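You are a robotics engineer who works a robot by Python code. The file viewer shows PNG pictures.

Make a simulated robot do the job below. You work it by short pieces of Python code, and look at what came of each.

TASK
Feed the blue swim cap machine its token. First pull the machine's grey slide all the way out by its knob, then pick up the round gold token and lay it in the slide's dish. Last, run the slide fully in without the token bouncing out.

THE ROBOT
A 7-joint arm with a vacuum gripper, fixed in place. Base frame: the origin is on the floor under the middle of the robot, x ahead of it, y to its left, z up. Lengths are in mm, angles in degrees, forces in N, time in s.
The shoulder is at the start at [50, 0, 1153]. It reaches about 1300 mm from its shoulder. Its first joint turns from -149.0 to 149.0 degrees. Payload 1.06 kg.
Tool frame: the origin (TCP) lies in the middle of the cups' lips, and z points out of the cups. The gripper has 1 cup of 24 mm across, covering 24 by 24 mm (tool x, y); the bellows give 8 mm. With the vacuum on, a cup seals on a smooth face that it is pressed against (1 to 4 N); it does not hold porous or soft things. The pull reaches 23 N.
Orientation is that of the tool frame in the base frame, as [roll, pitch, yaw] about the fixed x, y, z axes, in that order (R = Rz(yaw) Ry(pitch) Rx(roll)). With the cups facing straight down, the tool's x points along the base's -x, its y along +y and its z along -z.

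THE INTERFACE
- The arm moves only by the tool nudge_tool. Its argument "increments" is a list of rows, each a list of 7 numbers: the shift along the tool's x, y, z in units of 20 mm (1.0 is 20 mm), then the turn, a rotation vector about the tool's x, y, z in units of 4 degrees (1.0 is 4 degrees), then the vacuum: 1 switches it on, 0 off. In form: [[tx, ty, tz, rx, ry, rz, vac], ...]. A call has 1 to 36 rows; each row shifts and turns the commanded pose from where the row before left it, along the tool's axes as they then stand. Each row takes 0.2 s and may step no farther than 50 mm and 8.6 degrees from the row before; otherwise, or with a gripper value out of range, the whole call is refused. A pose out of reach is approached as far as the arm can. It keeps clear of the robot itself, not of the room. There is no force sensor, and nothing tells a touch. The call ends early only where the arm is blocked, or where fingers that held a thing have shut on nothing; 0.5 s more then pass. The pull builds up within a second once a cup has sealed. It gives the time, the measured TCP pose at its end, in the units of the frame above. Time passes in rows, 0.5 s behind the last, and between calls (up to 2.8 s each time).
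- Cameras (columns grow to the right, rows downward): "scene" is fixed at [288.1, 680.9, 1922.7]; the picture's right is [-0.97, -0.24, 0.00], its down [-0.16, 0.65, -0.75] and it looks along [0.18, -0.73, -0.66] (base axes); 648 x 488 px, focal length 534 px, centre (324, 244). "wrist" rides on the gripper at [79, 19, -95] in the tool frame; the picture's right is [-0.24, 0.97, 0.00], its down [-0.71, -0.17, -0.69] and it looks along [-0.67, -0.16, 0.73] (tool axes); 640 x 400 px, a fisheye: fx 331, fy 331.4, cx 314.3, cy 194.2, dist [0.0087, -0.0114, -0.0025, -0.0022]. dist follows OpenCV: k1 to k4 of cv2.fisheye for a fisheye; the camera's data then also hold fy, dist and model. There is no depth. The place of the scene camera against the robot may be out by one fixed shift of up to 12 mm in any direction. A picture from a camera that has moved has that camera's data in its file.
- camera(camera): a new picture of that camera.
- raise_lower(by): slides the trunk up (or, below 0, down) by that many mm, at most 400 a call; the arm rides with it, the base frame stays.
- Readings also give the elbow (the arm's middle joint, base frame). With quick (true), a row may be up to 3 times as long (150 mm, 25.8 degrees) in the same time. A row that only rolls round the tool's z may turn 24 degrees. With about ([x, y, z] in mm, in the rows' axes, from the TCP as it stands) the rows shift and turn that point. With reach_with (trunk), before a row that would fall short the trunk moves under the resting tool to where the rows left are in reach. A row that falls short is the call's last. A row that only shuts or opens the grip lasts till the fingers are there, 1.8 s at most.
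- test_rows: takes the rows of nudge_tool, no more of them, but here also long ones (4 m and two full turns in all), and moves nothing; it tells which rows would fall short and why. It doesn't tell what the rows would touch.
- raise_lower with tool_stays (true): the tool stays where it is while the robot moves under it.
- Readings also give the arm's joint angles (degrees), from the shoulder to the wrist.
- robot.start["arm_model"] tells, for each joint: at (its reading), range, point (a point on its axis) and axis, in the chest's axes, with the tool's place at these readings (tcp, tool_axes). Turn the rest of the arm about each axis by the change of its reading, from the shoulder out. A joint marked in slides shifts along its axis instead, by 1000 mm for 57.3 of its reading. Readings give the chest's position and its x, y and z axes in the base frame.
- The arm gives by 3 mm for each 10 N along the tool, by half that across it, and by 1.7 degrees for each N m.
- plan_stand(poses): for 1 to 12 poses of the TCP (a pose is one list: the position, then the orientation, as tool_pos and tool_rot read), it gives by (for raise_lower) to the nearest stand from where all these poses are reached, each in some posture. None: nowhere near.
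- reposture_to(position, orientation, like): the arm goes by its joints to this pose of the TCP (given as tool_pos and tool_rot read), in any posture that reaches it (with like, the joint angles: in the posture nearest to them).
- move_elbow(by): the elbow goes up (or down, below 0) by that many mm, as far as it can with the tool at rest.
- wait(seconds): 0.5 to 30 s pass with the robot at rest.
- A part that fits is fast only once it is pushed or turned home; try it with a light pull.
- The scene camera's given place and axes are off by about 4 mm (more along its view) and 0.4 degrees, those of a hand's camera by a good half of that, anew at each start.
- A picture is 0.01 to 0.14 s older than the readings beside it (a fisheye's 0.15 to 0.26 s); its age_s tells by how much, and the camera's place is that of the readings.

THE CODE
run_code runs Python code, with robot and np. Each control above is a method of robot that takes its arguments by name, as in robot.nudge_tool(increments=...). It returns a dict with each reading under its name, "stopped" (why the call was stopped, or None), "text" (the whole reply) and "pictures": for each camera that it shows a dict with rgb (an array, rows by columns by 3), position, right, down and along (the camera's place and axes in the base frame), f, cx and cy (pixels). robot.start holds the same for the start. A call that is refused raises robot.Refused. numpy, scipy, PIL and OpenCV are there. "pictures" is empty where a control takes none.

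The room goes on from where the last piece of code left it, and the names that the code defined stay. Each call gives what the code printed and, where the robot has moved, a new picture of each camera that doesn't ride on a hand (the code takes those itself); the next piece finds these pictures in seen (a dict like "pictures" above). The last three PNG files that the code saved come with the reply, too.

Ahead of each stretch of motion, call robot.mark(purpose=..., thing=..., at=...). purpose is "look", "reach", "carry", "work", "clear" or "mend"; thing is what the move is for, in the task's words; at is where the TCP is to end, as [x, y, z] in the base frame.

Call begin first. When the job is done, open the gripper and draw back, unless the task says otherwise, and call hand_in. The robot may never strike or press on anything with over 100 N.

Request:
begin()

```text
The code runs in /workdir/runs/start0.
t: 0.0
tool_pos: [784.6, 514.7, 1209.6]
tool_rot: [180.0, 0.0, 179.9]
joint angles: [-35.0, 105.6, 15.0, 10.9, 0.0, -105.6, 35.0]
elbow: [709.8, 459.4, 1375.0]
trunk travel left (down, up): [-648.0, 62.0]
chest position: [-0.6, 0.2, 1152.1]
chest axes: [[1.0, 0.0, 0.0], [0.0, 1.0, -0.0001], [0.0, 0.0001, 1.0]]
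at 0 s; pictures: scene
```

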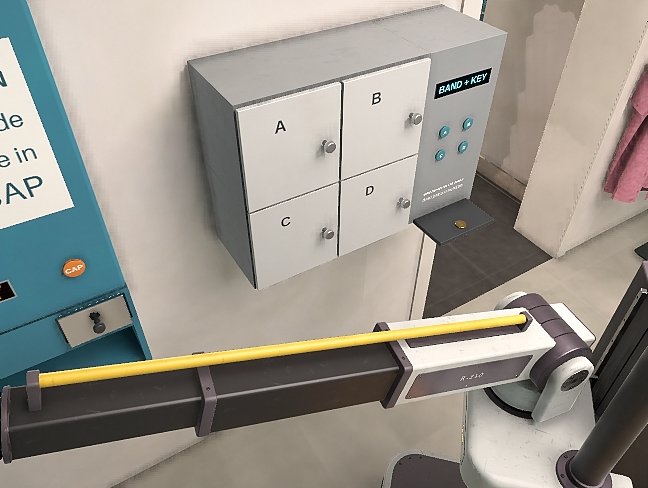

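```python
from PIL import Image
import cv2
s=robot.start
for k,v in s.items():
    if k!='pictures': print(k,v)
for k,v in s['pictures'].items():
    print(k,{a:b for a,b in v.items() if a!='rgb'})
w=robot.camera(camera='wrist')
print(w['text'])
for k,v in w['pictures'].items():
    print(k,{a:b for a,b in v.items() if a!='rgb'})
def save(img,name,sc=2,box=None):
    im=Image.fromarray(np.asarray(img).astype(np.uint8))
    if box: im=im.crop(box)
    im=im.resize((int(im.width*sc),int(im.height*sc)),Image.BICUBIC); im.save(name)
save(w['pictures']['wrist']['rgb'],'w.png')
save(s['pictures']['scene']['rgb'],'s.png')
```

```text
stopped None
text t: 0.0
tool_pos: [784.6, 514.7, 1209.6]
tool_rot: [180.0, 0.0, 179.9]
joint angles: [-35.0, 105.6, 15.0, 10.9, 0.0, -105.6, 35.0]
elbow: [709.8, 459.4, 1375.0]
trunk travel left (down, up): [-648.0, 62.0]
chest position: [-0.6, 0.2, 1152.1]
chest axes: [[1.0, 0.0, 0.0], [0.0, 1.0, -0.0001], [0.0, 0.0001, 1.0]]
t 0.0
tool_pos [784.6, 514.7, 1209.6]
tool_rot [180.0, 0.0, 179.9]
joint angles [-35.0, 105.6, 15.0, 10.9, 0.0, -105.6, 35.0]
elbow [709.8, 459.4, 1375.0]
trunk travel left (down, up) [-648.0, 62.0]
chest position [-0.6, 0.2, 1152.1]
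chest axes [[1.0, 0.0, 0.0], [0.0, 1.0, -0.0001], [0.0, 0.0001, 1.0]]
arm_model {'at': [-34.97, 105.56, 15.04, 10.85, 0.0, -105.56, 34.97], 'range': [[-147.0, 147.0], [38.0, 138.0], [0.0, 18.0], [0.0, 18.0], [-164.0, 164.0], [-115.0, 115.0], [-172.0, 172.0]], 'point': [[50.0, -0.1, -129.9], [50.0, -0.2, 0.1], [541.4, 343.5, 167.1], [706.7, 459.1, 223.3], [706.7, 459.1, 223.3], [785.7, 514.3, 250.1], [785.7, 514.3, 185.1]], 'axis': [[0.0, 0.0001, -1.0], [0.5731, -0.8195, -0.0001], [0.7894, 0.5521, 0.2683], [0.7894, 0.5521, 0.2683], [0.7894, 0.5521, 0.2683], [0.5731, -0.8195, 0.0], [0.0001, 0.0001, -1.0]], 'slides': [False, False, True, True, False, False, False], 'tcp': [785.7, 514.3, 57.1], 'tool_axes': [[-1.0, 0.0, -0.0001], [0.0, 1.0, 0.0001], [0.0001, 0.0001, -1.0]]}
scene {'position': array([ 288.1,  680.9, 1922.7]), 'right': array([-0.9717, -0.2361,  0.    ]), 'down': array([-0.1569,  0.646 , -0.747 ]), 'along': array([ 0.1763, -0.7259, -0.6648]), 'f': 534.4, 'cx': 324.0, 'cy': 244.0, 'age_s': 0.083}
wrist {'position': array([ 707.8,  534.6, 1305.6]), 'right': array([2.336e-01, 9.723e-01, 1.000e-04]), 'down': array([ 0.7094, -0.1705,  0.6838]), 'along': array([ 0.6649, -0.1596, -0.7296]), 'f': 331.0, 'cx': 314.3, 'cy': 194.2, 'fy': 331.4, 'dist': array([ 0.0087, -0.0114, -0.0025, -0.0022]), 'model': 'fisheye', 'age_s': 0.245}
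taken
wrist {'position': array([ 707.8,  534.6, 1305.6]), 'right': array([2.336e-01, 9.723e-01, 1.000e-04]), 'down': array([ 0.7094, -0.1705,  0.6838]), 'along': array([ 0.6649, -0.1596, -0.7296]), 'f': 331.0, 'cx': 314.3, 'cy': 194.2, 'fy': 331.4, 'dist': array([ 0.0087, -0.0114, -0.0025, -0.0022]), 'model': 'fisheye', 'age_s': 0.245}
at 0 s; pictures: w.png, s.png
```

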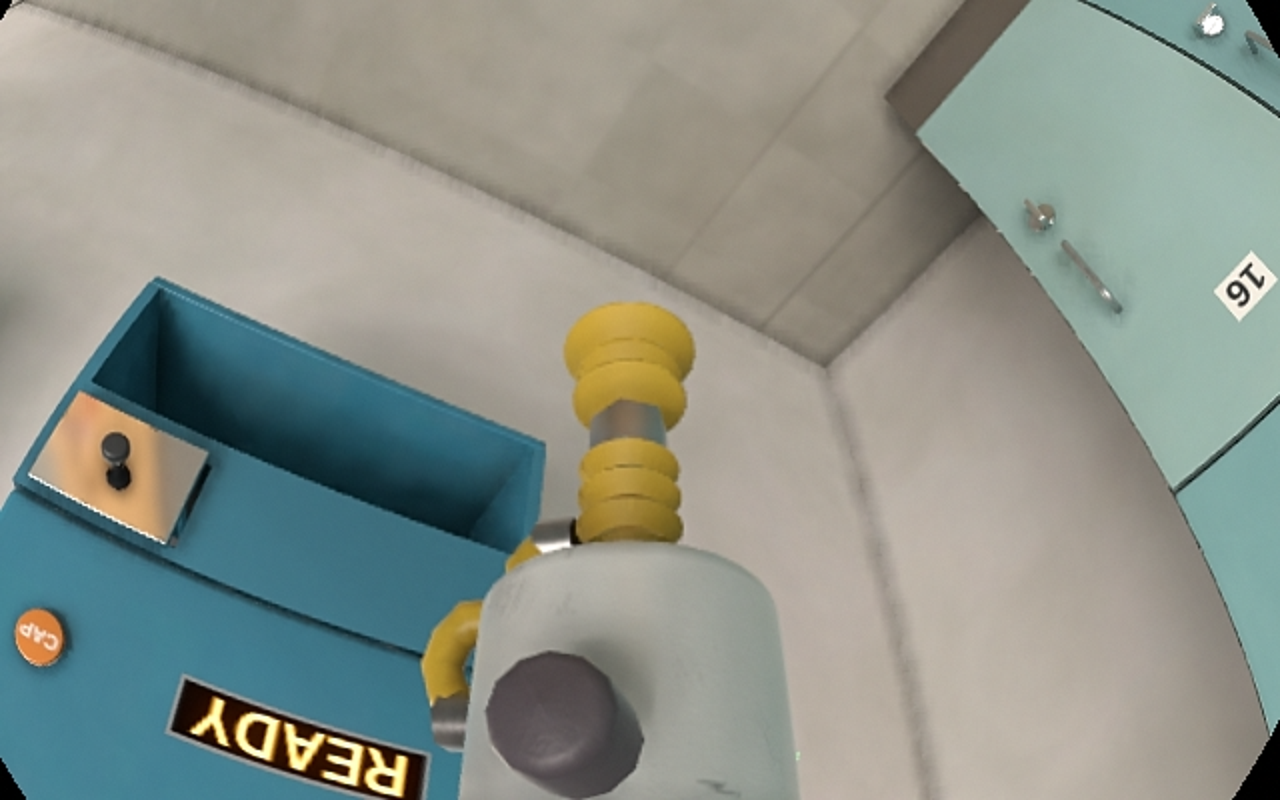

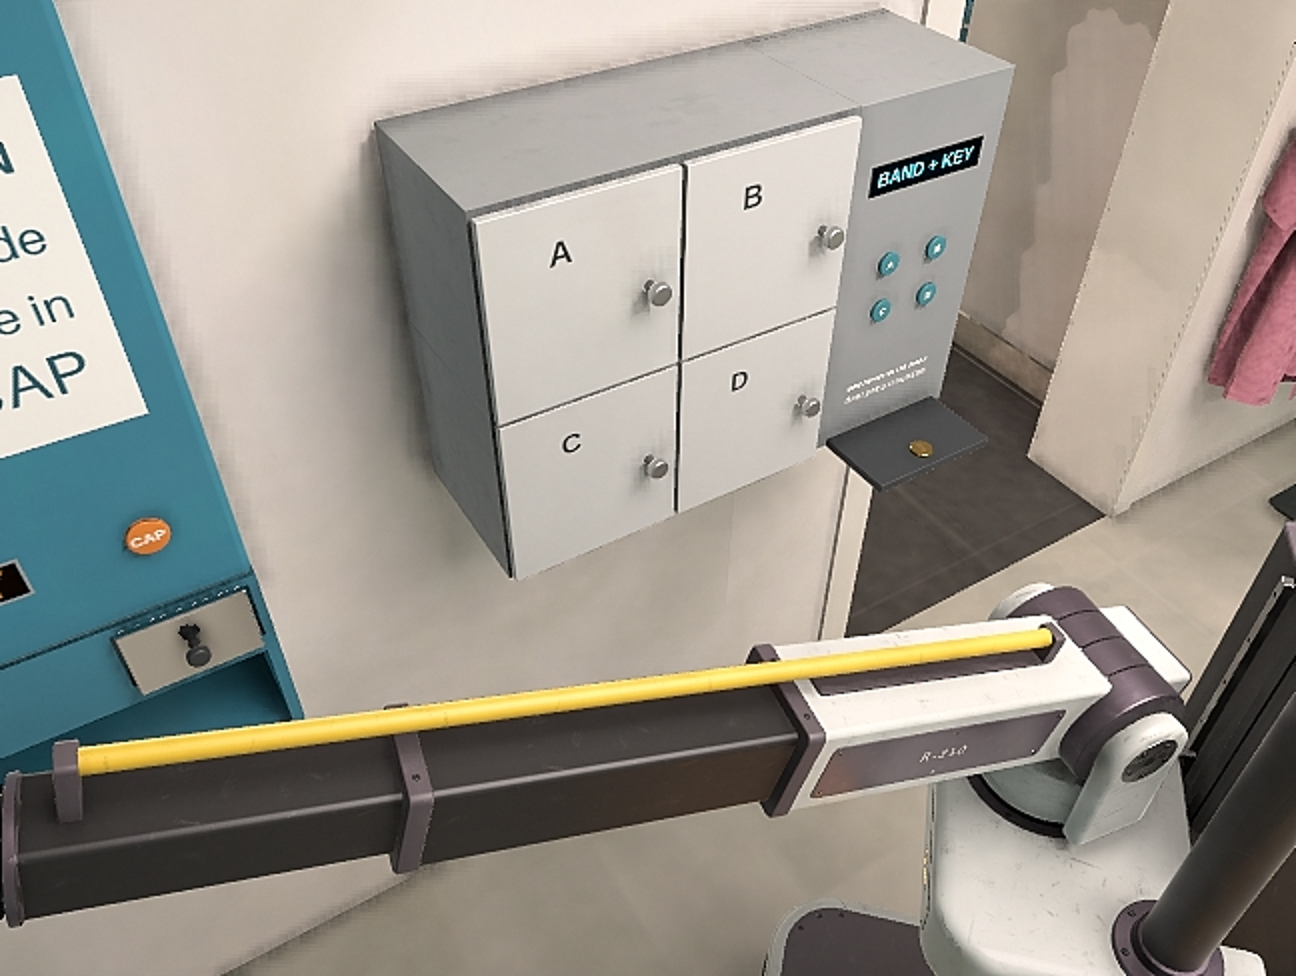

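```python
S0=s['pictures']['scene']; W0=w['pictures']['wrist']
def ray(c,u,v):
    if c.get('model')=='fisheye':
        x=(u-c['cx'])/c['f']; y=(v-c['cy'])/c['fy']
        td=np.hypot(x,y); th=td; k=c['dist']
        for _ in range(30):
            f=th*(1+k[0]*th**2+k[1]*th**4+k[2]*th**6+k[3]*th**8)-td
            df=1+3*k[0]*th**2+5*k[1]*th**4+7*k[2]*th**6+9*k[3]*th**8
            th-=f/df
        d=np.array([x/td*np.sin(th),y/td*np.sin(th),np.cos(th)])
    else:
        d=np.array([(u-c['cx'])/c['f'],(v-c['cy'])/c['f'],1.])
    d=d[0]*np.array(c['right'])+d[1]*np.array(c['down'])+d[2]*np.array(c['along'])
    return np.array(c['position'],float),d/np.linalg.norm(d)
def proj(c,P):
    q=np.array(P,float)-c['position']
    x,y,z=q@c['right'],q@c['down'],q@c['along']
    if c.get('model')=='fisheye':
        r=np.hypot(x,y); th=np.arctan2(r,z); k=c['dist']
        td=th*(1+k[0]*th**2+k[1]*th**4+k[2]*th**6+k[3]*th**8)
        return np.array([c['cx']+c['f']*td*x/r,c['cy']+c['fy']*td*y/r]).T
    return np.array([c['cx']+c['f']*x/z,c['cy']+c['f']*y/z]).T
def tri(*rays):
    A=np.zeros((3,3));b=np.zeros(3)
    for o,d in rays:
        M=np.eye(3)-np.outer(d,d);A+=M;b+=M@o
    P=np.linalg.solve(A,b)
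    return P,[float(np.linalg.norm(np.cross(P-o,d))) for o,d in rays]
def hit(r,n,d0):
    o,d=r; n=np.array(n,float); return o+d*(d0-o@n)/(d@n)
from PIL import ImageDraw
def zoom(c,name,box,sc=8,step=10,pts=None):
    im=Image.fromarray(np.asarray(c['rgb']).astype(np.uint8)).crop(box)
    im=im.resize((im.width*sc,im.height*sc),Image.BICUBIC)
    D=ImageDraw.Draw(im)
    for u in range((box[0]//step+1)*step,box[2],step):
        x=(u-box[0]+.5)*sc; D.line([x,0,x,8],fill='red'); D.text((x+2,8),str(u),fill='red')
    for v in range((box[1]//step+1)*step,box[3],step):
        y=(v-box[1]+.5)*sc; D.line([0,y,8,y],fill='red'); D.text((10,y-4),str(v),fill='red')
    for u in range((box[0]//step+1)*step,box[2],step):
        for v in range((box[1]//step+1)*step,box[3],step):
            x=(u-box[0]+.5)*sc;y=(v-box[1]+.5)*sc; D.rectangle([x-1,y-1,x,y],fill='red')
    if pts is not None:
        for u,v in pts:
            x=(u-box[0]+.5)*sc;y=(v-box[1]+.5)*sc; D.ellipse([x-1.5,y-1.5,x+1.5,y+1.5],fill='lime')
    im.save(name)
np.set_printoptions(precision=2,suppress=True)
zoom(S0,'a.png',(40,250,160,370))
zoom(W0,'b.png',(0,130,130,350),6)
zoom(S0,'c.png',(400,180,510,260),10)
```

```text
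at 0 s; pictures: a.png, b.png, c.png
```

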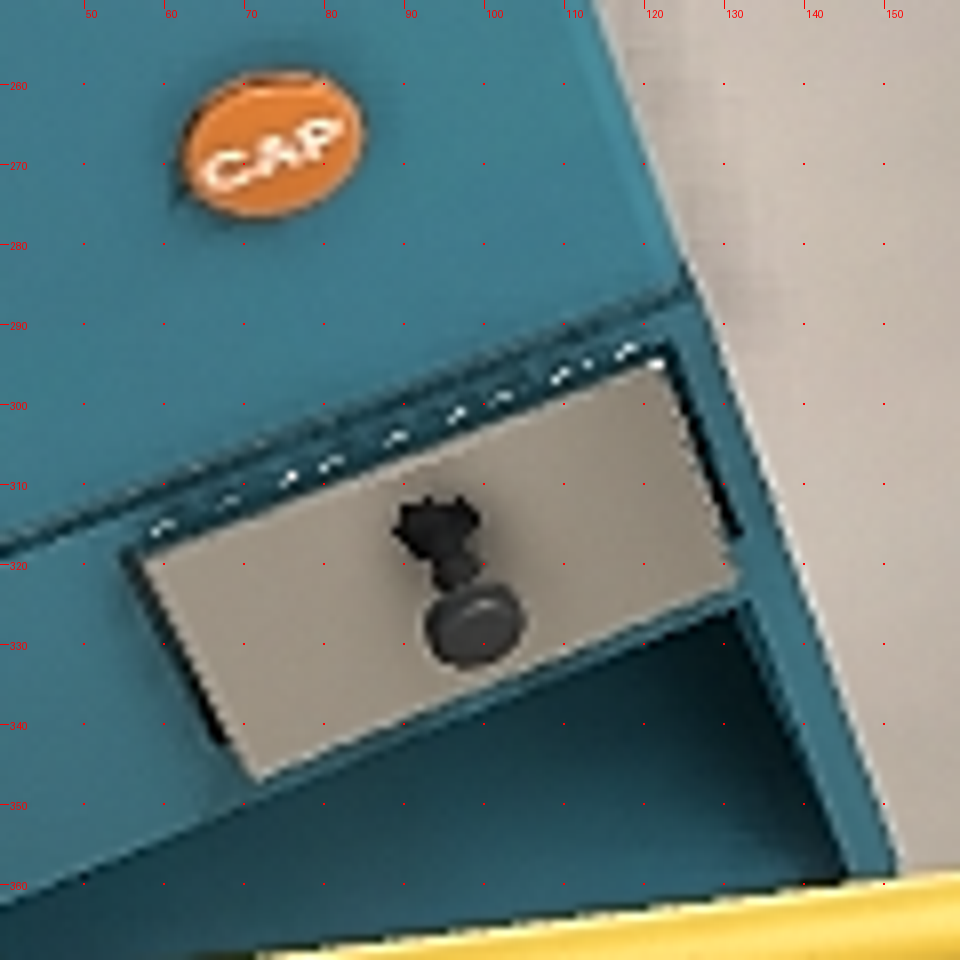

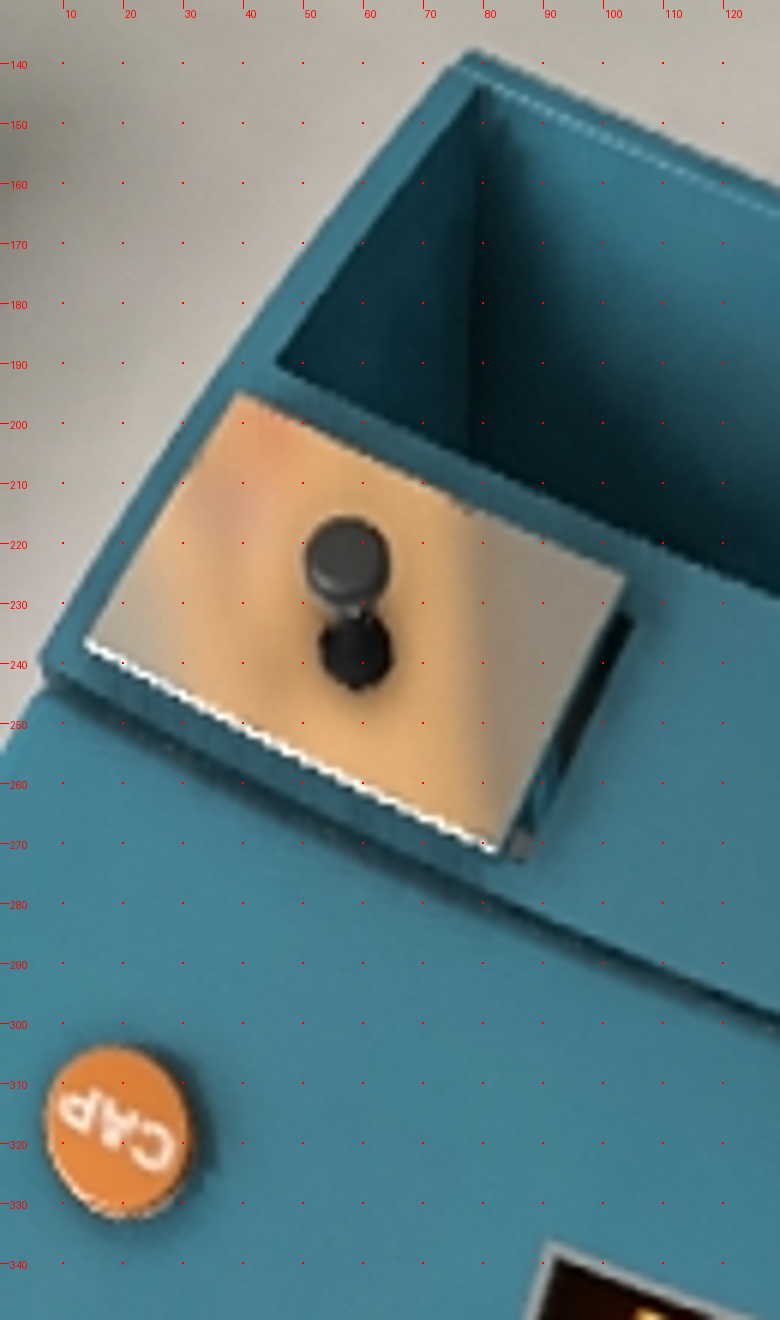

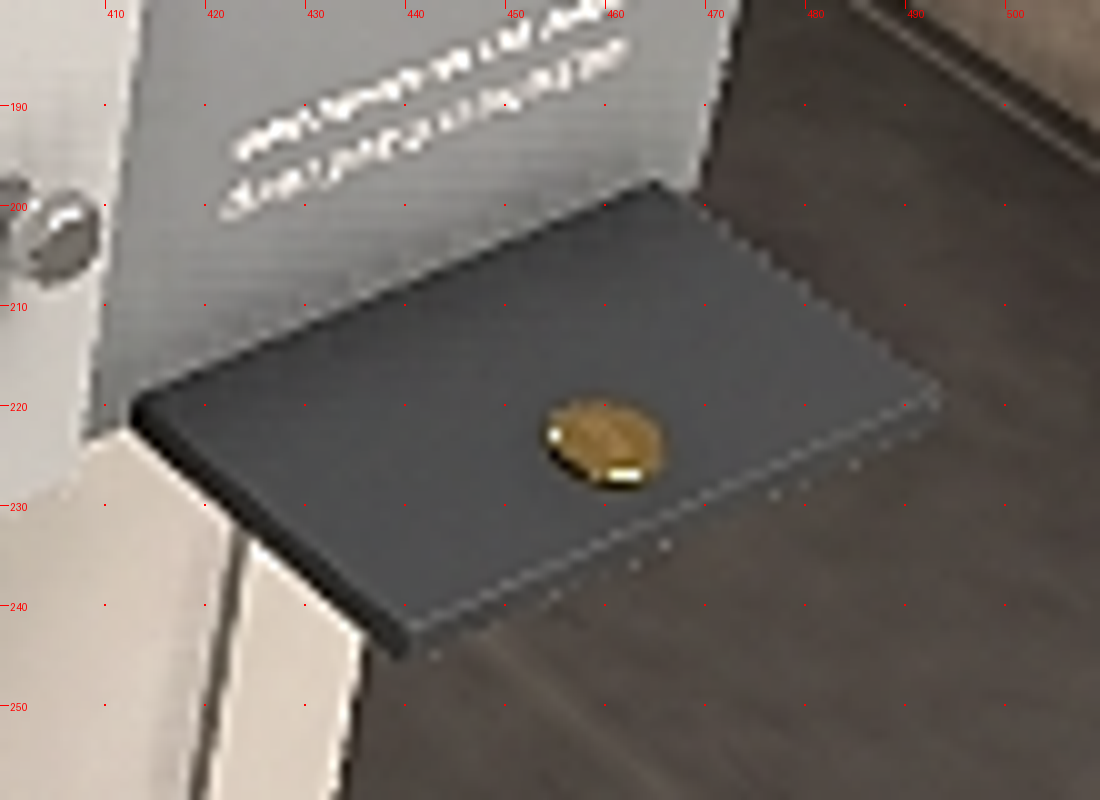

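```python
pairs={'knob':((98.8,328.5),(57.3,222.3)),'cap':((73.5,268.3),(19,317.5)),'TR':((122,294.7),(13.5,236.3)),'TL':((57.5,319.7),(82.5,271.3)),'BL':((71.7,347.3),(103.8,225.5)),'BR':((132,321.5),(39.2,194.5)),'base':((94,315.5),(58.8,238))}
PP={}
for k,(a,b) in pairs.items():
    PP[k],e=tri(ray(S0,*a),ray(W0,*b)); print(k,PP[k],e)
def hdir(c,a,b):
    n=np.cross(ray(c,*a)[1],ray(c,*b)[1]); d=np.cross(n,[0,0,1]); d/=np.linalg.norm(d); return np.degrees(np.arctan2(d[1],d[0]))%180
print(hdir(S0,(122,294.7),(57.5,319.7)),hdir(S0,(132,321.5),(71.7,347.3)),hdir(S0,(235,106),(507,33)),hdir(S0,(187,61),(442,4)),hdir(S0,(257,290),(408,223)), hdir(S0,(187,61),(235,106)),hdir(S0,(441,242.5),(493.5,218.5)))
print(hdir(W0,(78,137.5),(272,221)),hdir(W0,(13.5,236.3),(82.5,271.3)),hdir(W0,(7,243),(210,327)))
for z in range(900,1300,50):
    print(z,hit(ray(S0,460,223.5),[0,0,1],z),[hit(ray(S0,*p),[0,0,1],z) for p in [(413,219),(465,197.5),(493.5,218.5),(441,242.5)]])
```

```text
knob [ 904.65  102.41 1057.43] [2.797557141382081, 2.7975571413822125]
cap [ 925.53   81.24 1207.19] [1.7263453180830908, 1.7263453180829942]
TR [ 876.12   39.01 1100.92] [2.0946844243024483, 2.09468442430265]
TL [ 968.04  129.07 1099.41] [1.9069085504662913, 1.906908550466668]
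BL [ 966.72  129.9  1011.31] [2.0138602062627022, 2.0138602062624993]
BR [ 876.04   38.05 1012.55] [3.198236622962195, 3.198236622962119]
base [ 933.64   73.64 1058.45] [2.101498431142596, 2.1014984311428138]
45.4099542640009 46.67656052816207 45.12291110261776 45.05562799584276 46.49112217313216 135.7725229185848 45.44899397818392
45.12040988141723 45.53915033032908 46.51013462162413
900 [ 183.65 -622.53  900.  ] [array([ 323.52, -610.67,  900.  ]), array([ 174.84, -758.87,  900.  ]), array([  85.86, -670.89,  900.  ]), array([ 232.54, -521.9 ,  900.  ])]
950 [ 188.76 -558.81  950.  ] [array([ 321.78, -547.52,  950.  ]), array([ 180.37, -688.48,  950.  ]), array([  95.75, -604.8 ,  950.  ]), array([ 235.26, -463.09,  950.  ])]
1000 [ 193.86 -495.08 1000.  ] [array([ 320.05, -484.38, 1000.  ]), array([ 185.91, -618.09, 1000.  ]), array([ 105.64, -538.72, 1000.  ]), array([ 237.98, -404.29, 1000.  ])]
1050 [ 198.97 -431.36 1050.  ] [array([ 318.32, -421.23, 1050.  ]), array([ 191.45, -547.69, 1050.  ]), array([ 115.52, -472.63, 1050.  ]), array([ 240.69, -345.48, 1050.  ])]
1100 [ 204.08 -367.63 1100.  ] [array([ 316.59, -358.09, 1100.  ]), array([ 196.99, -477.3 , 1100.  ]), array([ 125.41, -406.54, 1100.  ]), array([ 243.41, -286.68, 1100.  ])]
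1150 [ 209.18 -303.91 1150.  ] [array([ 314.86, -294.94, 1150.  ]), array([ 202.52, -406.91, 1150.  ]), array([ 135.3 , -340.45, 1150.  ]), array([ 246.12, -227.87, 1150.  ])]
1200 [ 214.29 -240.18 1200.  ] [array([ 313.13, -231.8 , 1200.  ]), array([ 208.06, -336.52, 1200.  ]), array([ 145.19, -274.36, 1200.  ]), array([ 248.84, -169.07, 1200.  ])]
1250 [ 219.4  -176.46 1250.  ] [array([ 311.39, -168.65, 1250.  ]), array([ 213.6 , -266.13, 1250.  ]), array([ 155.07, -208.27, 1250.  ]), array([ 251.56, -110.26, 1250.  ])]
at 0 s; pictures: none, as the robot has not moved
```

```python
from scipy.spatial.transform import Rotation as Ro, Slerp
a=np.radians(45.3); T=np.array([np.cos(a),np.sin(a),0]); N=np.array([np.sin(a),-np.cos(a),0]); Z=np.array([0,0,1.])
def loc(P): return np.array([P@T,P@N,P[2]])
def glo(t,n,z): return t*T+n*N+z*Z
for k in PP: print(k,loc(PP[k]))
print('floor line',[loc(hit(ray(W0,*p),Z,0)) for p in [(413,183),(335,137),(200,76),(50,14)]],[loc(hit(ray(S0,*p),Z,0)) for p in [(112,486),(195,440)]])
for nw in (780,800,820,840):
    A=hit(ray(S0,187,61),N,nw); B=hit(ray(S0,235,106),Z,A[2]); C=hit(ray(S0,507,33),Z,A[2])
    sh=hit(ray(S0,465,197.5),N,C@N)
    print(nw,loc(A),loc(B),loc(C),loc(sh),'token',loc(hit(ray(S0,460,223.5),Z,sh[2]+3)))
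def Rm(rot): return Ro.from_euler('xyz',rot,degrees=True).as_matrix()
def eul(R): return Ro.from_matrix(R).as_euler('xyz',degrees=True)
def frame(z,x):
    z=np.array(z,float);z/=np.linalg.norm(z);x=np.array(x,float);x=x-z*(x@z);x/=np.linalg.norm(x);return np.c_[x,np.cross(z,x),z]
cmdP=np.array(s['tool_pos']); cmdR=Rm(s['tool_rot'])
print(proj(W0,cmdP))
zoom(W0,'a.png',(265,135,365,235),9,pts=[proj(W0,cmdP+cmdR@np.array([12*np.cos(q),12*np.sin(q),0])) for q in np.linspace(0,6.28,40)])
AM=s['arm_model']
def fk(q,chest=np.array([0,0,1152.1])):
    R=np.eye(3);p=np.zeros(3);pts=[]
    for i in range(7):
        ax=np.array(AM['axis'][i]);ax=ax/np.linalg.norm(ax);pt=np.array(AM['point'][i]);d=q[i]-AM['at'][i]
        if AM['slides'][i]: Ri=np.eye(3);pi=ax*d*1000/57.3
        else: Ri=Ro.from_rotvec(ax*np.radians(d)).as_matrix();pi=pt-Ri@pt
        p=R@pi+p;R=R@Ri;pts.append(R@pt+p+chest)
    return R@np.array(AM['tcp'])+p+chest,R@np.array(AM['tool_axes']).T,pts
from scipy.optimize import least_squares
def ik(P,R,q0,chest=np.array([0,0,1152.1])):
    def f(q):
        p,r,_=fk(q,chest);return np.r_[p-P,200*Ro.from_matrix(r.T@R).as_rotvec(),1e-3*(q-q0)]
    return least_squares(f,q0).x
q0=np.array(s['joint angles'])
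for x in (-Z,-T,Z):
    print(x,ik(PP['knob'],frame(N,x),q0),np.degrees(Ro.from_matrix(cmdR.T@frame(N,x)).magnitude()))
print(ik(np.array([195,-480,1010.]),frame(-Z,-N),q0), ik(glo(709,560,1080),frame(-Z,-N),q0))
```

```text
knob [ 709.11  570.99 1057.43]
cap [ 708.76  600.73 1207.19]
TR [ 643.98  595.31 1100.92]
TL [ 772.66  597.3  1099.41]
BL [ 772.32  595.77 1011.31]
BR [ 643.25  595.93 1012.55]
base [ 709.06  611.83 1058.45]
floor line [array([1924.43,  827.24,    0.  ]), array([1404.45,  808.68,    0.  ]), array([727.89, 831.69,   0.  ]), array([-124.17,  830.89,    0.  ])] [array([885.44, 852.45,   0.  ]), array([566.76, 862.5 ,   0.  ])]
780 [ 366.11  780.   1475.54] [ 364.21  549.68 1475.54] [-306.21  547.61 1475.54] [-285.73  547.61 1021.17] token [-191.91  466.12 1024.17]
800 [ 360.03  800.   1467.06] [ 358.09  565.31 1467.06] [-325.05  563.2  1467.06] [-304.18  563.2  1004.07] token [-208.63  480.21 1007.07]
820 [ 353.95  820.   1458.57] [ 351.98  580.94 1458.57] [-343.89  578.79 1458.57] [-322.63  578.79  986.96] token [-225.36  494.31  989.96]
840 [ 347.87  840.   1450.09] [ 345.86  596.57 1450.09] [-362.72  594.38 1450.09] [-341.08  594.38  969.86] token [-242.08  508.4   972.86]
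[310.53 173.51]
[-0. -0. -1.] [-18.38  82.85  10.13   6.03 -93.62 -63.31  98.01] 98.27862167750203
[-0.7  -0.71 -0.  ] [-18.38  82.85  10.13   6.03 -93.62 -63.31   8.01] 98.5645454352459
[0. 0. 1.] [-18.38  82.85  10.13   6.03 -93.62 -63.31 -81.99] 148.87183002952276
[ 73.17  95.8    2.73  -1.37   0.   -95.79 -28.47] [ -7.42  98.05  13.01   8.91  -0.   -98.06  52.12]
at 0 s; pictures: a.png
```

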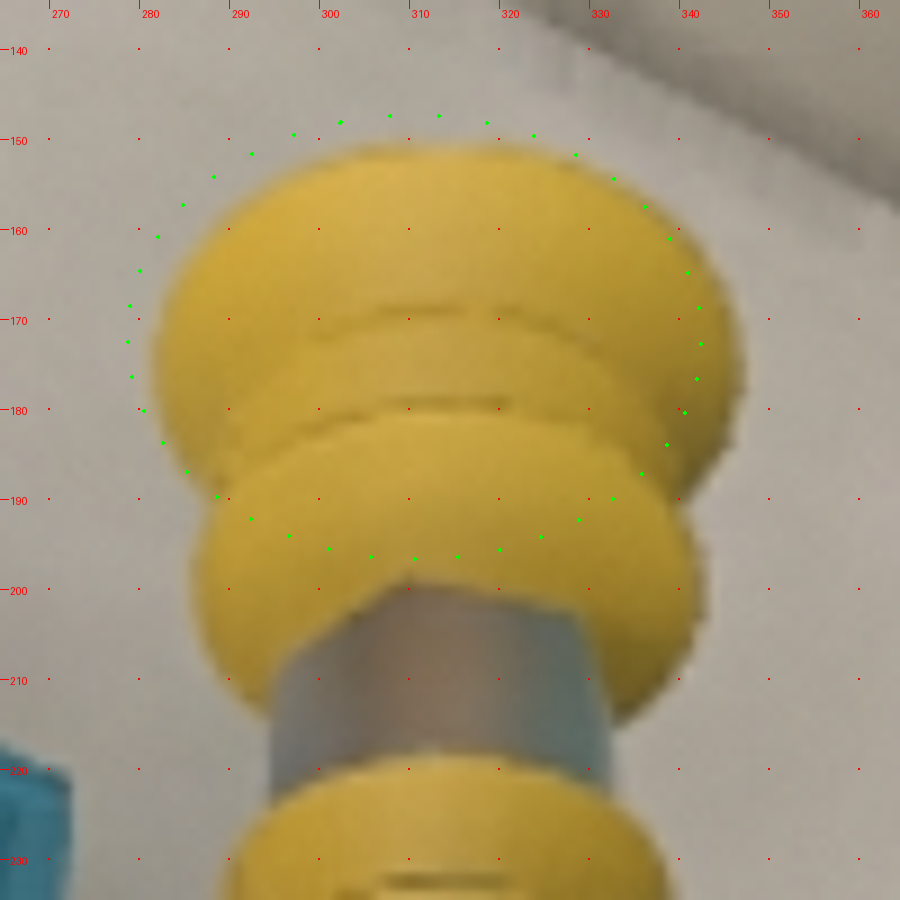

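```python
def ease(n,ramp=0.3):
    u=(np.arange(n*50)+.5)/(n*50)
    v=np.minimum(1,np.minimum(u,1-u)/ramp); v=np.sin(v*np.pi/2)
    c=np.cumsum(v); c/=c[-1]; return c[49::50]
def rows_from(poses,vac,P=None,R=None):
    P=cmdP if P is None else P; R=cmdR if R is None else R; rows=[]
    for i,(p,r) in enumerate(poses):
        v=vac[i] if hasattr(vac,'__len__') else vac
        rows.append([float(x) for x in np.r_[R.T@(p-P)/20,np.degrees(Ro.from_matrix(R.T@r).as_rotvec())/4]]+[int(v)]); P,R=p,r
    return rows
def line(P1,R1,n,P0=None,R0=None,ramp=0.3):
    P0=cmdP if P0 is None else P0; R0=cmdR if R0 is None else R0
    sl=Slerp([0,1],Ro.from_matrix([R0,R1]))
    return [(P0+(P1-P0)*u,sl(min(u,1)).as_matrix()) for u in ease(n,ramp)]
def go(poses,vac,**kw):
    global cmdP,cmdR,last
    r=robot.nudge_tool(increments=rows_from(poses,vac),**kw); last=r
    cmdP,cmdR=poses[-1]
    print(r['text']); print('stopped',r['stopped'],'cmd',loc(cmdP),'meas',loc(np.array(r['tool_pos'])),'rot err',np.degrees(Ro.from_matrix(cmdR.T@Rm(r['tool_rot'])).as_rotvec()))
    return r
def wrist():
    c=robot.camera(camera='wrist')['pictures']['wrist']
    c['tp']=np.array(last['tool_pos']); c['tR']=Rm(last['tool_rot']); c['cmdP']=cmdP.copy(); c['cmdR']=cmdR.copy()
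    print('cam in tool',c['tR'].T@(c['position']-c['tp']))
    return c
RK=frame(N,-Z)
P1=glo(709,500,1057.5)
poses=line(P1,RK,16)
rows=rows_from(poses,0); print(np.max([np.linalg.norm(r[:3])*20 for r in rows]),np.max([np.linalg.norm(r[3:6])*4 for r in rows]))
tr=robot.test_rows(increments=rows); print(tr['text'])
```

```text
31.903294286931462 7.855024952757677
every row is in reach
at 0 s; pictures: scene
```

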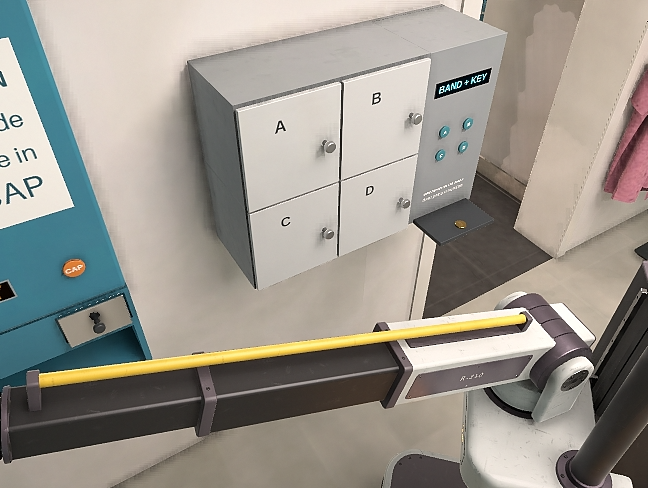

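```python
W0['tp']=np.array(s['tool_pos']);W0['tR']=Rm(s['tool_rot'])
robot.mark(purpose='reach',thing="the slide's knob",at=[float(x) for x in PP['knob']])
go(poses,0)
W1=wrist()
save(W1['rgb'],'w.png'); print(proj(W1,PP['knob']))
```

```text
t: 3.6
tool_pos: [856.1, 153.0, 1057.5]
tool_rot: [-75.8, 89.9, -120.2]
joint angles: [-23.3, 82.5, 9.2, 5.4, -93.1, -67.9, 97.9]
elbow: [625.4, 252.1, 1072.8]
joints allow a turn about the tool's z of: [70.0, -270.0]
trunk travel left (down, up): [-648.0, 62.0]
chest position: [-0.6, 0.1, 1152.1]
chest axes: [[1.0, 0.0, 0.0], [0.0, 1.0, -0.0001], [0.0, 0.0001, 1.0]]
stopped None cmd [ 709.   500.  1057.5] meas [ 710.93  500.9  1057.5 ] rot err [-0.3  -0.02 -0.1 ]
cam in tool [ 79.03  19.08 -94.17]
[310.21  97.04]
at 4 s; pictures: scene, w.png
```

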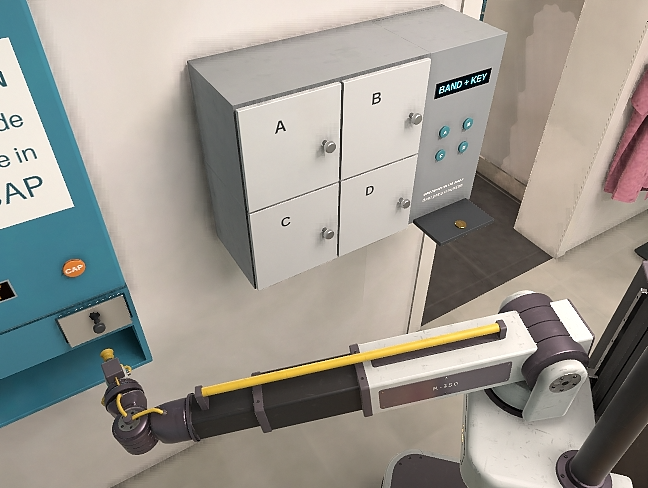

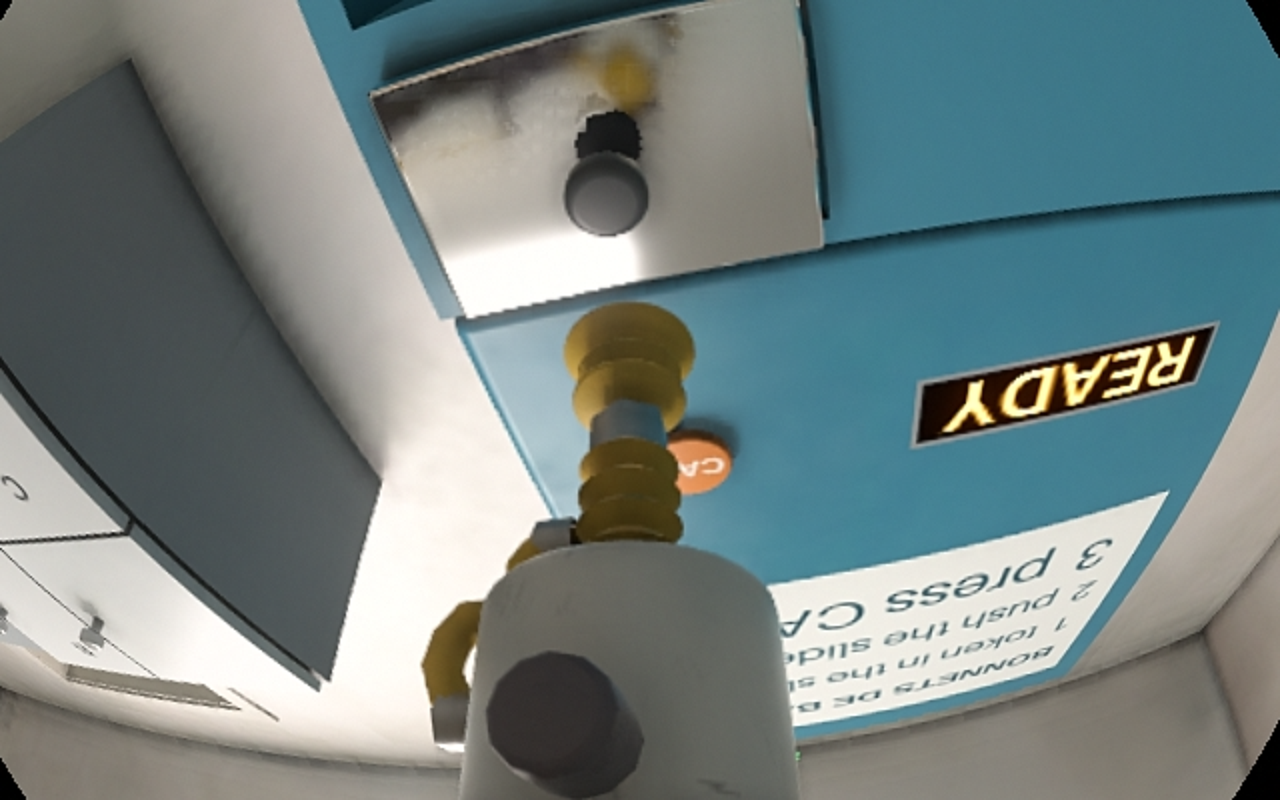

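```python
S1=seen['scene']
print({k:v for k,v in W1.items() if k!='rgb'})
print(W1['tR'].T@np.c_[W1['right'],W1['down'],W1['along']]*100, W0['tR'].T@np.c_[W0['right'],W0['down'],W0['along']]*100)
zoom(W1,'a.png',(170,0,430,180),5)
zoom(W1,'b.png',(265,45,345,130),11)
zoom(S1,'c.png',(50,280,170,400),8,pts=[proj(S1,W1['tp']+W1['tR']@np.array([12*np.cos(q),12*np.sin(q),0])) for q in np.linspace(0,6.28,20)])
```

```text
{'position': array([802.1, 232.4, 978.4]), 'right': array([0.68, 0.7 , 0.23]), 'down': array([-0.61,  0.36,  0.71]), 'along': array([ 0.41, -0.62,  0.67]), 'f': 331.0, 'cx': 314.3, 'cy': 194.2, 'fy': 331.4, 'dist': array([ 0.01, -0.01, -0.  , -0.  ]), 'model': 'fisheye', 'age_s': 0.228, 'tp': array([ 856.1,  153. , 1057.5]), 'tR': array([[-0.  ,  0.7 ,  0.71],
       [-0.  ,  0.71, -0.7 ],
       [-1.  , -0.  ,  0.  ]]), 'cmdP': array([ 854.11,  152.26, 1057.5 ]), 'cmdR': array([[ 0.  ,  0.7 ,  0.71],
       [-0.  ,  0.71, -0.7 ],
       [-1.  ,  0.  ,  0.  ]])}
[[-23.4  -70.83 -66.6 ]
 [ 97.22 -17.07 -16.01]
 [ -0.02 -68.5   72.85]] [[-23.19 -70.97 -66.52]
 [ 97.27 -16.93 -15.84]
 [ -0.01 -68.38  72.96]]
at 4 s; pictures: a.png, b.png, c.png
```

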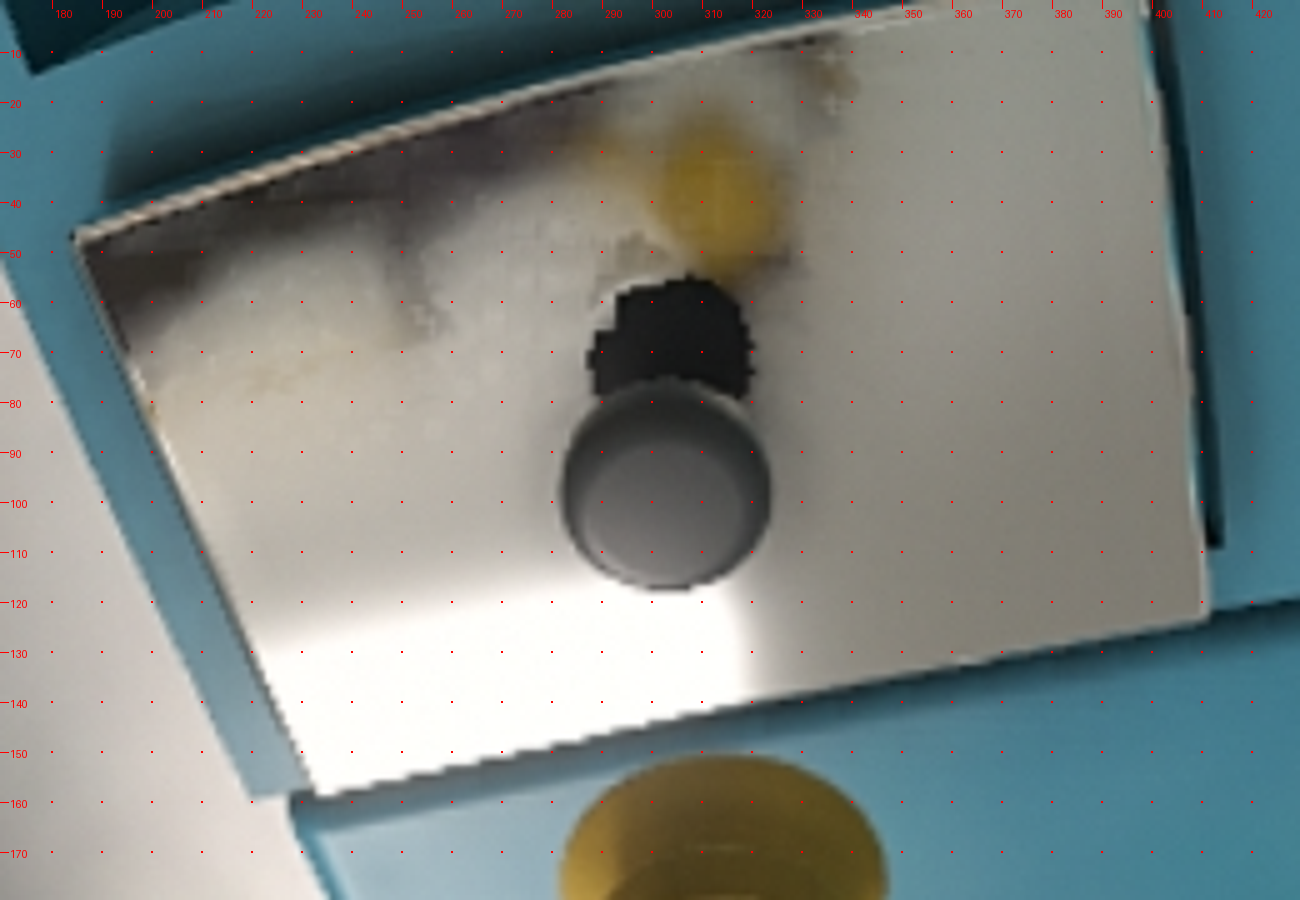

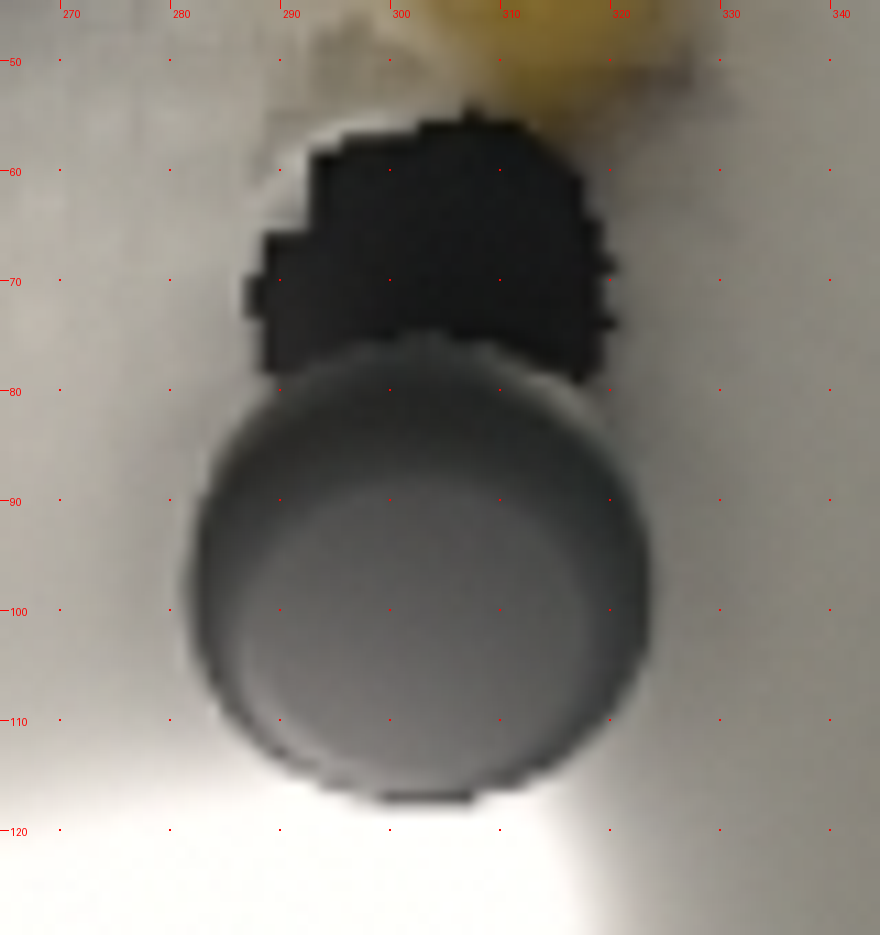

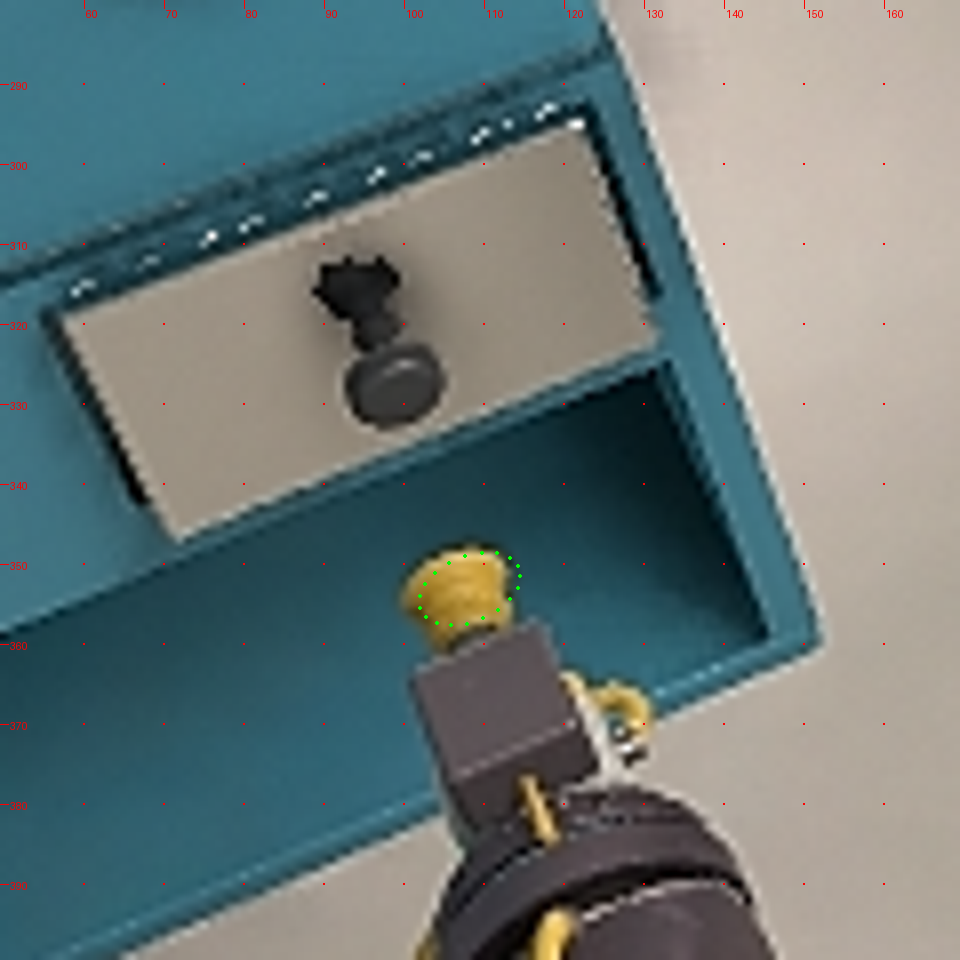

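```python
from scipy.ndimage import map_coordinates, gaussian_filter1d
def edge_pts(img,c,angs,r0,r1,sign=1):
    out=[]
    for a in angs:
        d=np.array([np.cos(np.radians(a)),np.sin(np.radians(a))]); r=np.arange(r0,r1,0.1)
        v=map_coordinates(img,[c[1]+r*d[1],c[0]+r*d[0]],order=3)
        g=gaussian_filter1d(v,5,order=1); g=np.abs(g) if sign==0 else g*sign
        out.append(np.array(c)+r[np.argmax(g)]*d)
    return np.array(out)
im=W0['rgb'].astype(float); lum=im@[.3,.59,.11]
cupE=edge_pts(lum,(314.3,176),np.arange(160,381,5),20,38)
cupE2=edge_pts(im[...,2],(314.3,176),np.arange(160,381,5),20,38)
RC=np.array([[-0.2336,0.9723,0],[-0.7094,-0.1705,-0.6838],[-0.6649,-0.1596,0.7296]]).T
def camtool(p): 
    c=dict(W0); c['position']=np.array(p,float); c['right'],c['down'],c['along']=RC.T; return c
for E in (cupE,cupE2):
    def f(p):
        c=camtool(p); return [np.linalg.norm(hit(ray(c,*e),Z,0))-12 for e in E]
    r=least_squares(f,[79,19,-95],loss='soft_l1',f_scale=.1); print(r.x,np.std(r.fun))
zoom(W0,'a.png',(265,135,365,235),9,pts=np.r_[cupE,cupE2])
so=np.array([1.7,.6])
w1={'knob':(302.3,102),'TR':(233,159),'TL':(411.5,122.7),'BR':(185.5,48.5)}
for k in w1:
    a_,b_=pairs[k]
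    for nm,rs in (('W0W1',(ray(W0,*b_),ray(W1,*w1[k]))),('S W1',(ray(S0,*(a_+so)),ray(W1,*w1[k])))):
        P,e=tri(*rs); print(k,nm,loc(P),np.array(e))
print(hdir(W1,(233,159),(411.5,122.7)), hdir(W1,(415,121.7),(639,95.5)))
```

```text
[ 75.45  18.14 -92.07] 0.6045397123544023
[ 75.82  18.21 -92.42] 0.09413073967619401
knob W0W1 [ 706.38  567.47 1057.09] [1.7 1.7]
knob S W1 [ 706.37  569.1  1058.58] [1.91 1.91]
TR W0W1 [ 642.65  592.12 1100.48] [0.95 0.95]
TR S W1 [ 641.98  593.12 1101.49] [0.8 0.8]
TL W0W1 [ 769.95  593.84 1100.33] [1.98 1.98]
TL S W1 [ 769.85  594.03 1101.31] [1.65 1.65]
BR W0W1 [ 644.82  588.22 1014.36] [0.31 0.31]
BR S W1 [ 642.47  593.54 1015.33] [0.22 0.22]
44.75705197827159 45.60511270112059
at 4 s; pictures: a.png
```

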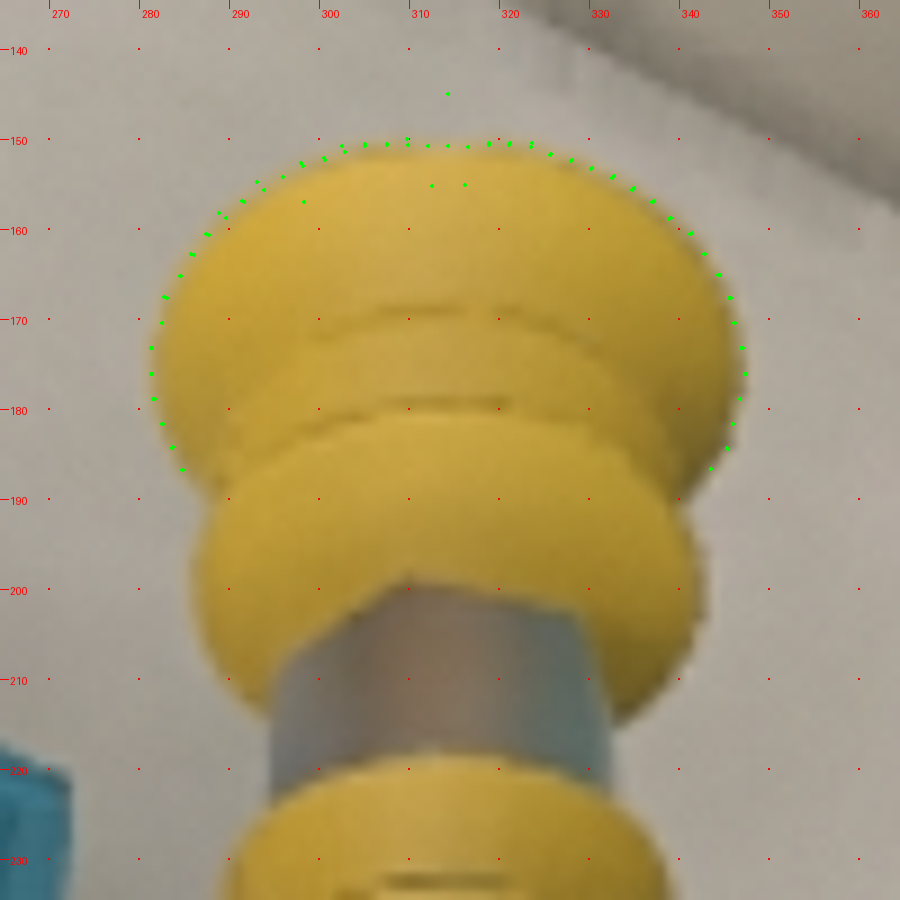

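```python
for nm,r_ in (('S',ray(S0,98.8,328.5)),('S corr',ray(S0,100.5,329.1)),('W0',ray(W0,57.3,222.3)),('W1',ray(W1,302.3,102))):
    print(nm,loc(hit(r_,N,568.5)))
print('cup in scene',loc(hit(ray(S1,106.5,352.5),N,501)), proj(S1,W1['tp']))
print(loc(W1['position']), proj(W1,W1['tp']), proj(W1,W1['tp']+68*N))
W1b=wrist(); print(loc(W1b['position']))
zoom(W1b,'b.png',(265,45,345,130),11)
Sx=[robot.camera(camera='scene')['pictures']['scene'] for _ in range(4)]
S1a=dict(S1); S1a['rgb']=np.mean([x['rgb'] for x in Sx],0)
zoom(S1a,'c.png',(80,305,135,375),14,step=5,pts=[proj(S1,glo(t,n,1058)) for t in (700,712,724) for n in range(480,600,10)])
```

```text
S [ 710.72  568.5  1063.11]
S corr [ 708.24  568.5  1059.6 ]
W0 [ 707.75  568.5  1056.39]
W1 [ 704.55  568.5  1058.15]
cup in scene [ 713.37  501.   1061.07] [108.28 353.13]
[729.38 406.66 978.4 ] [314.11 180.15] [313.49  98.16]
cam in tool [ 79.03  19.08 -94.17]
[729.38 406.66 978.4 ]
at 4 s; pictures: b.png, c.png
```

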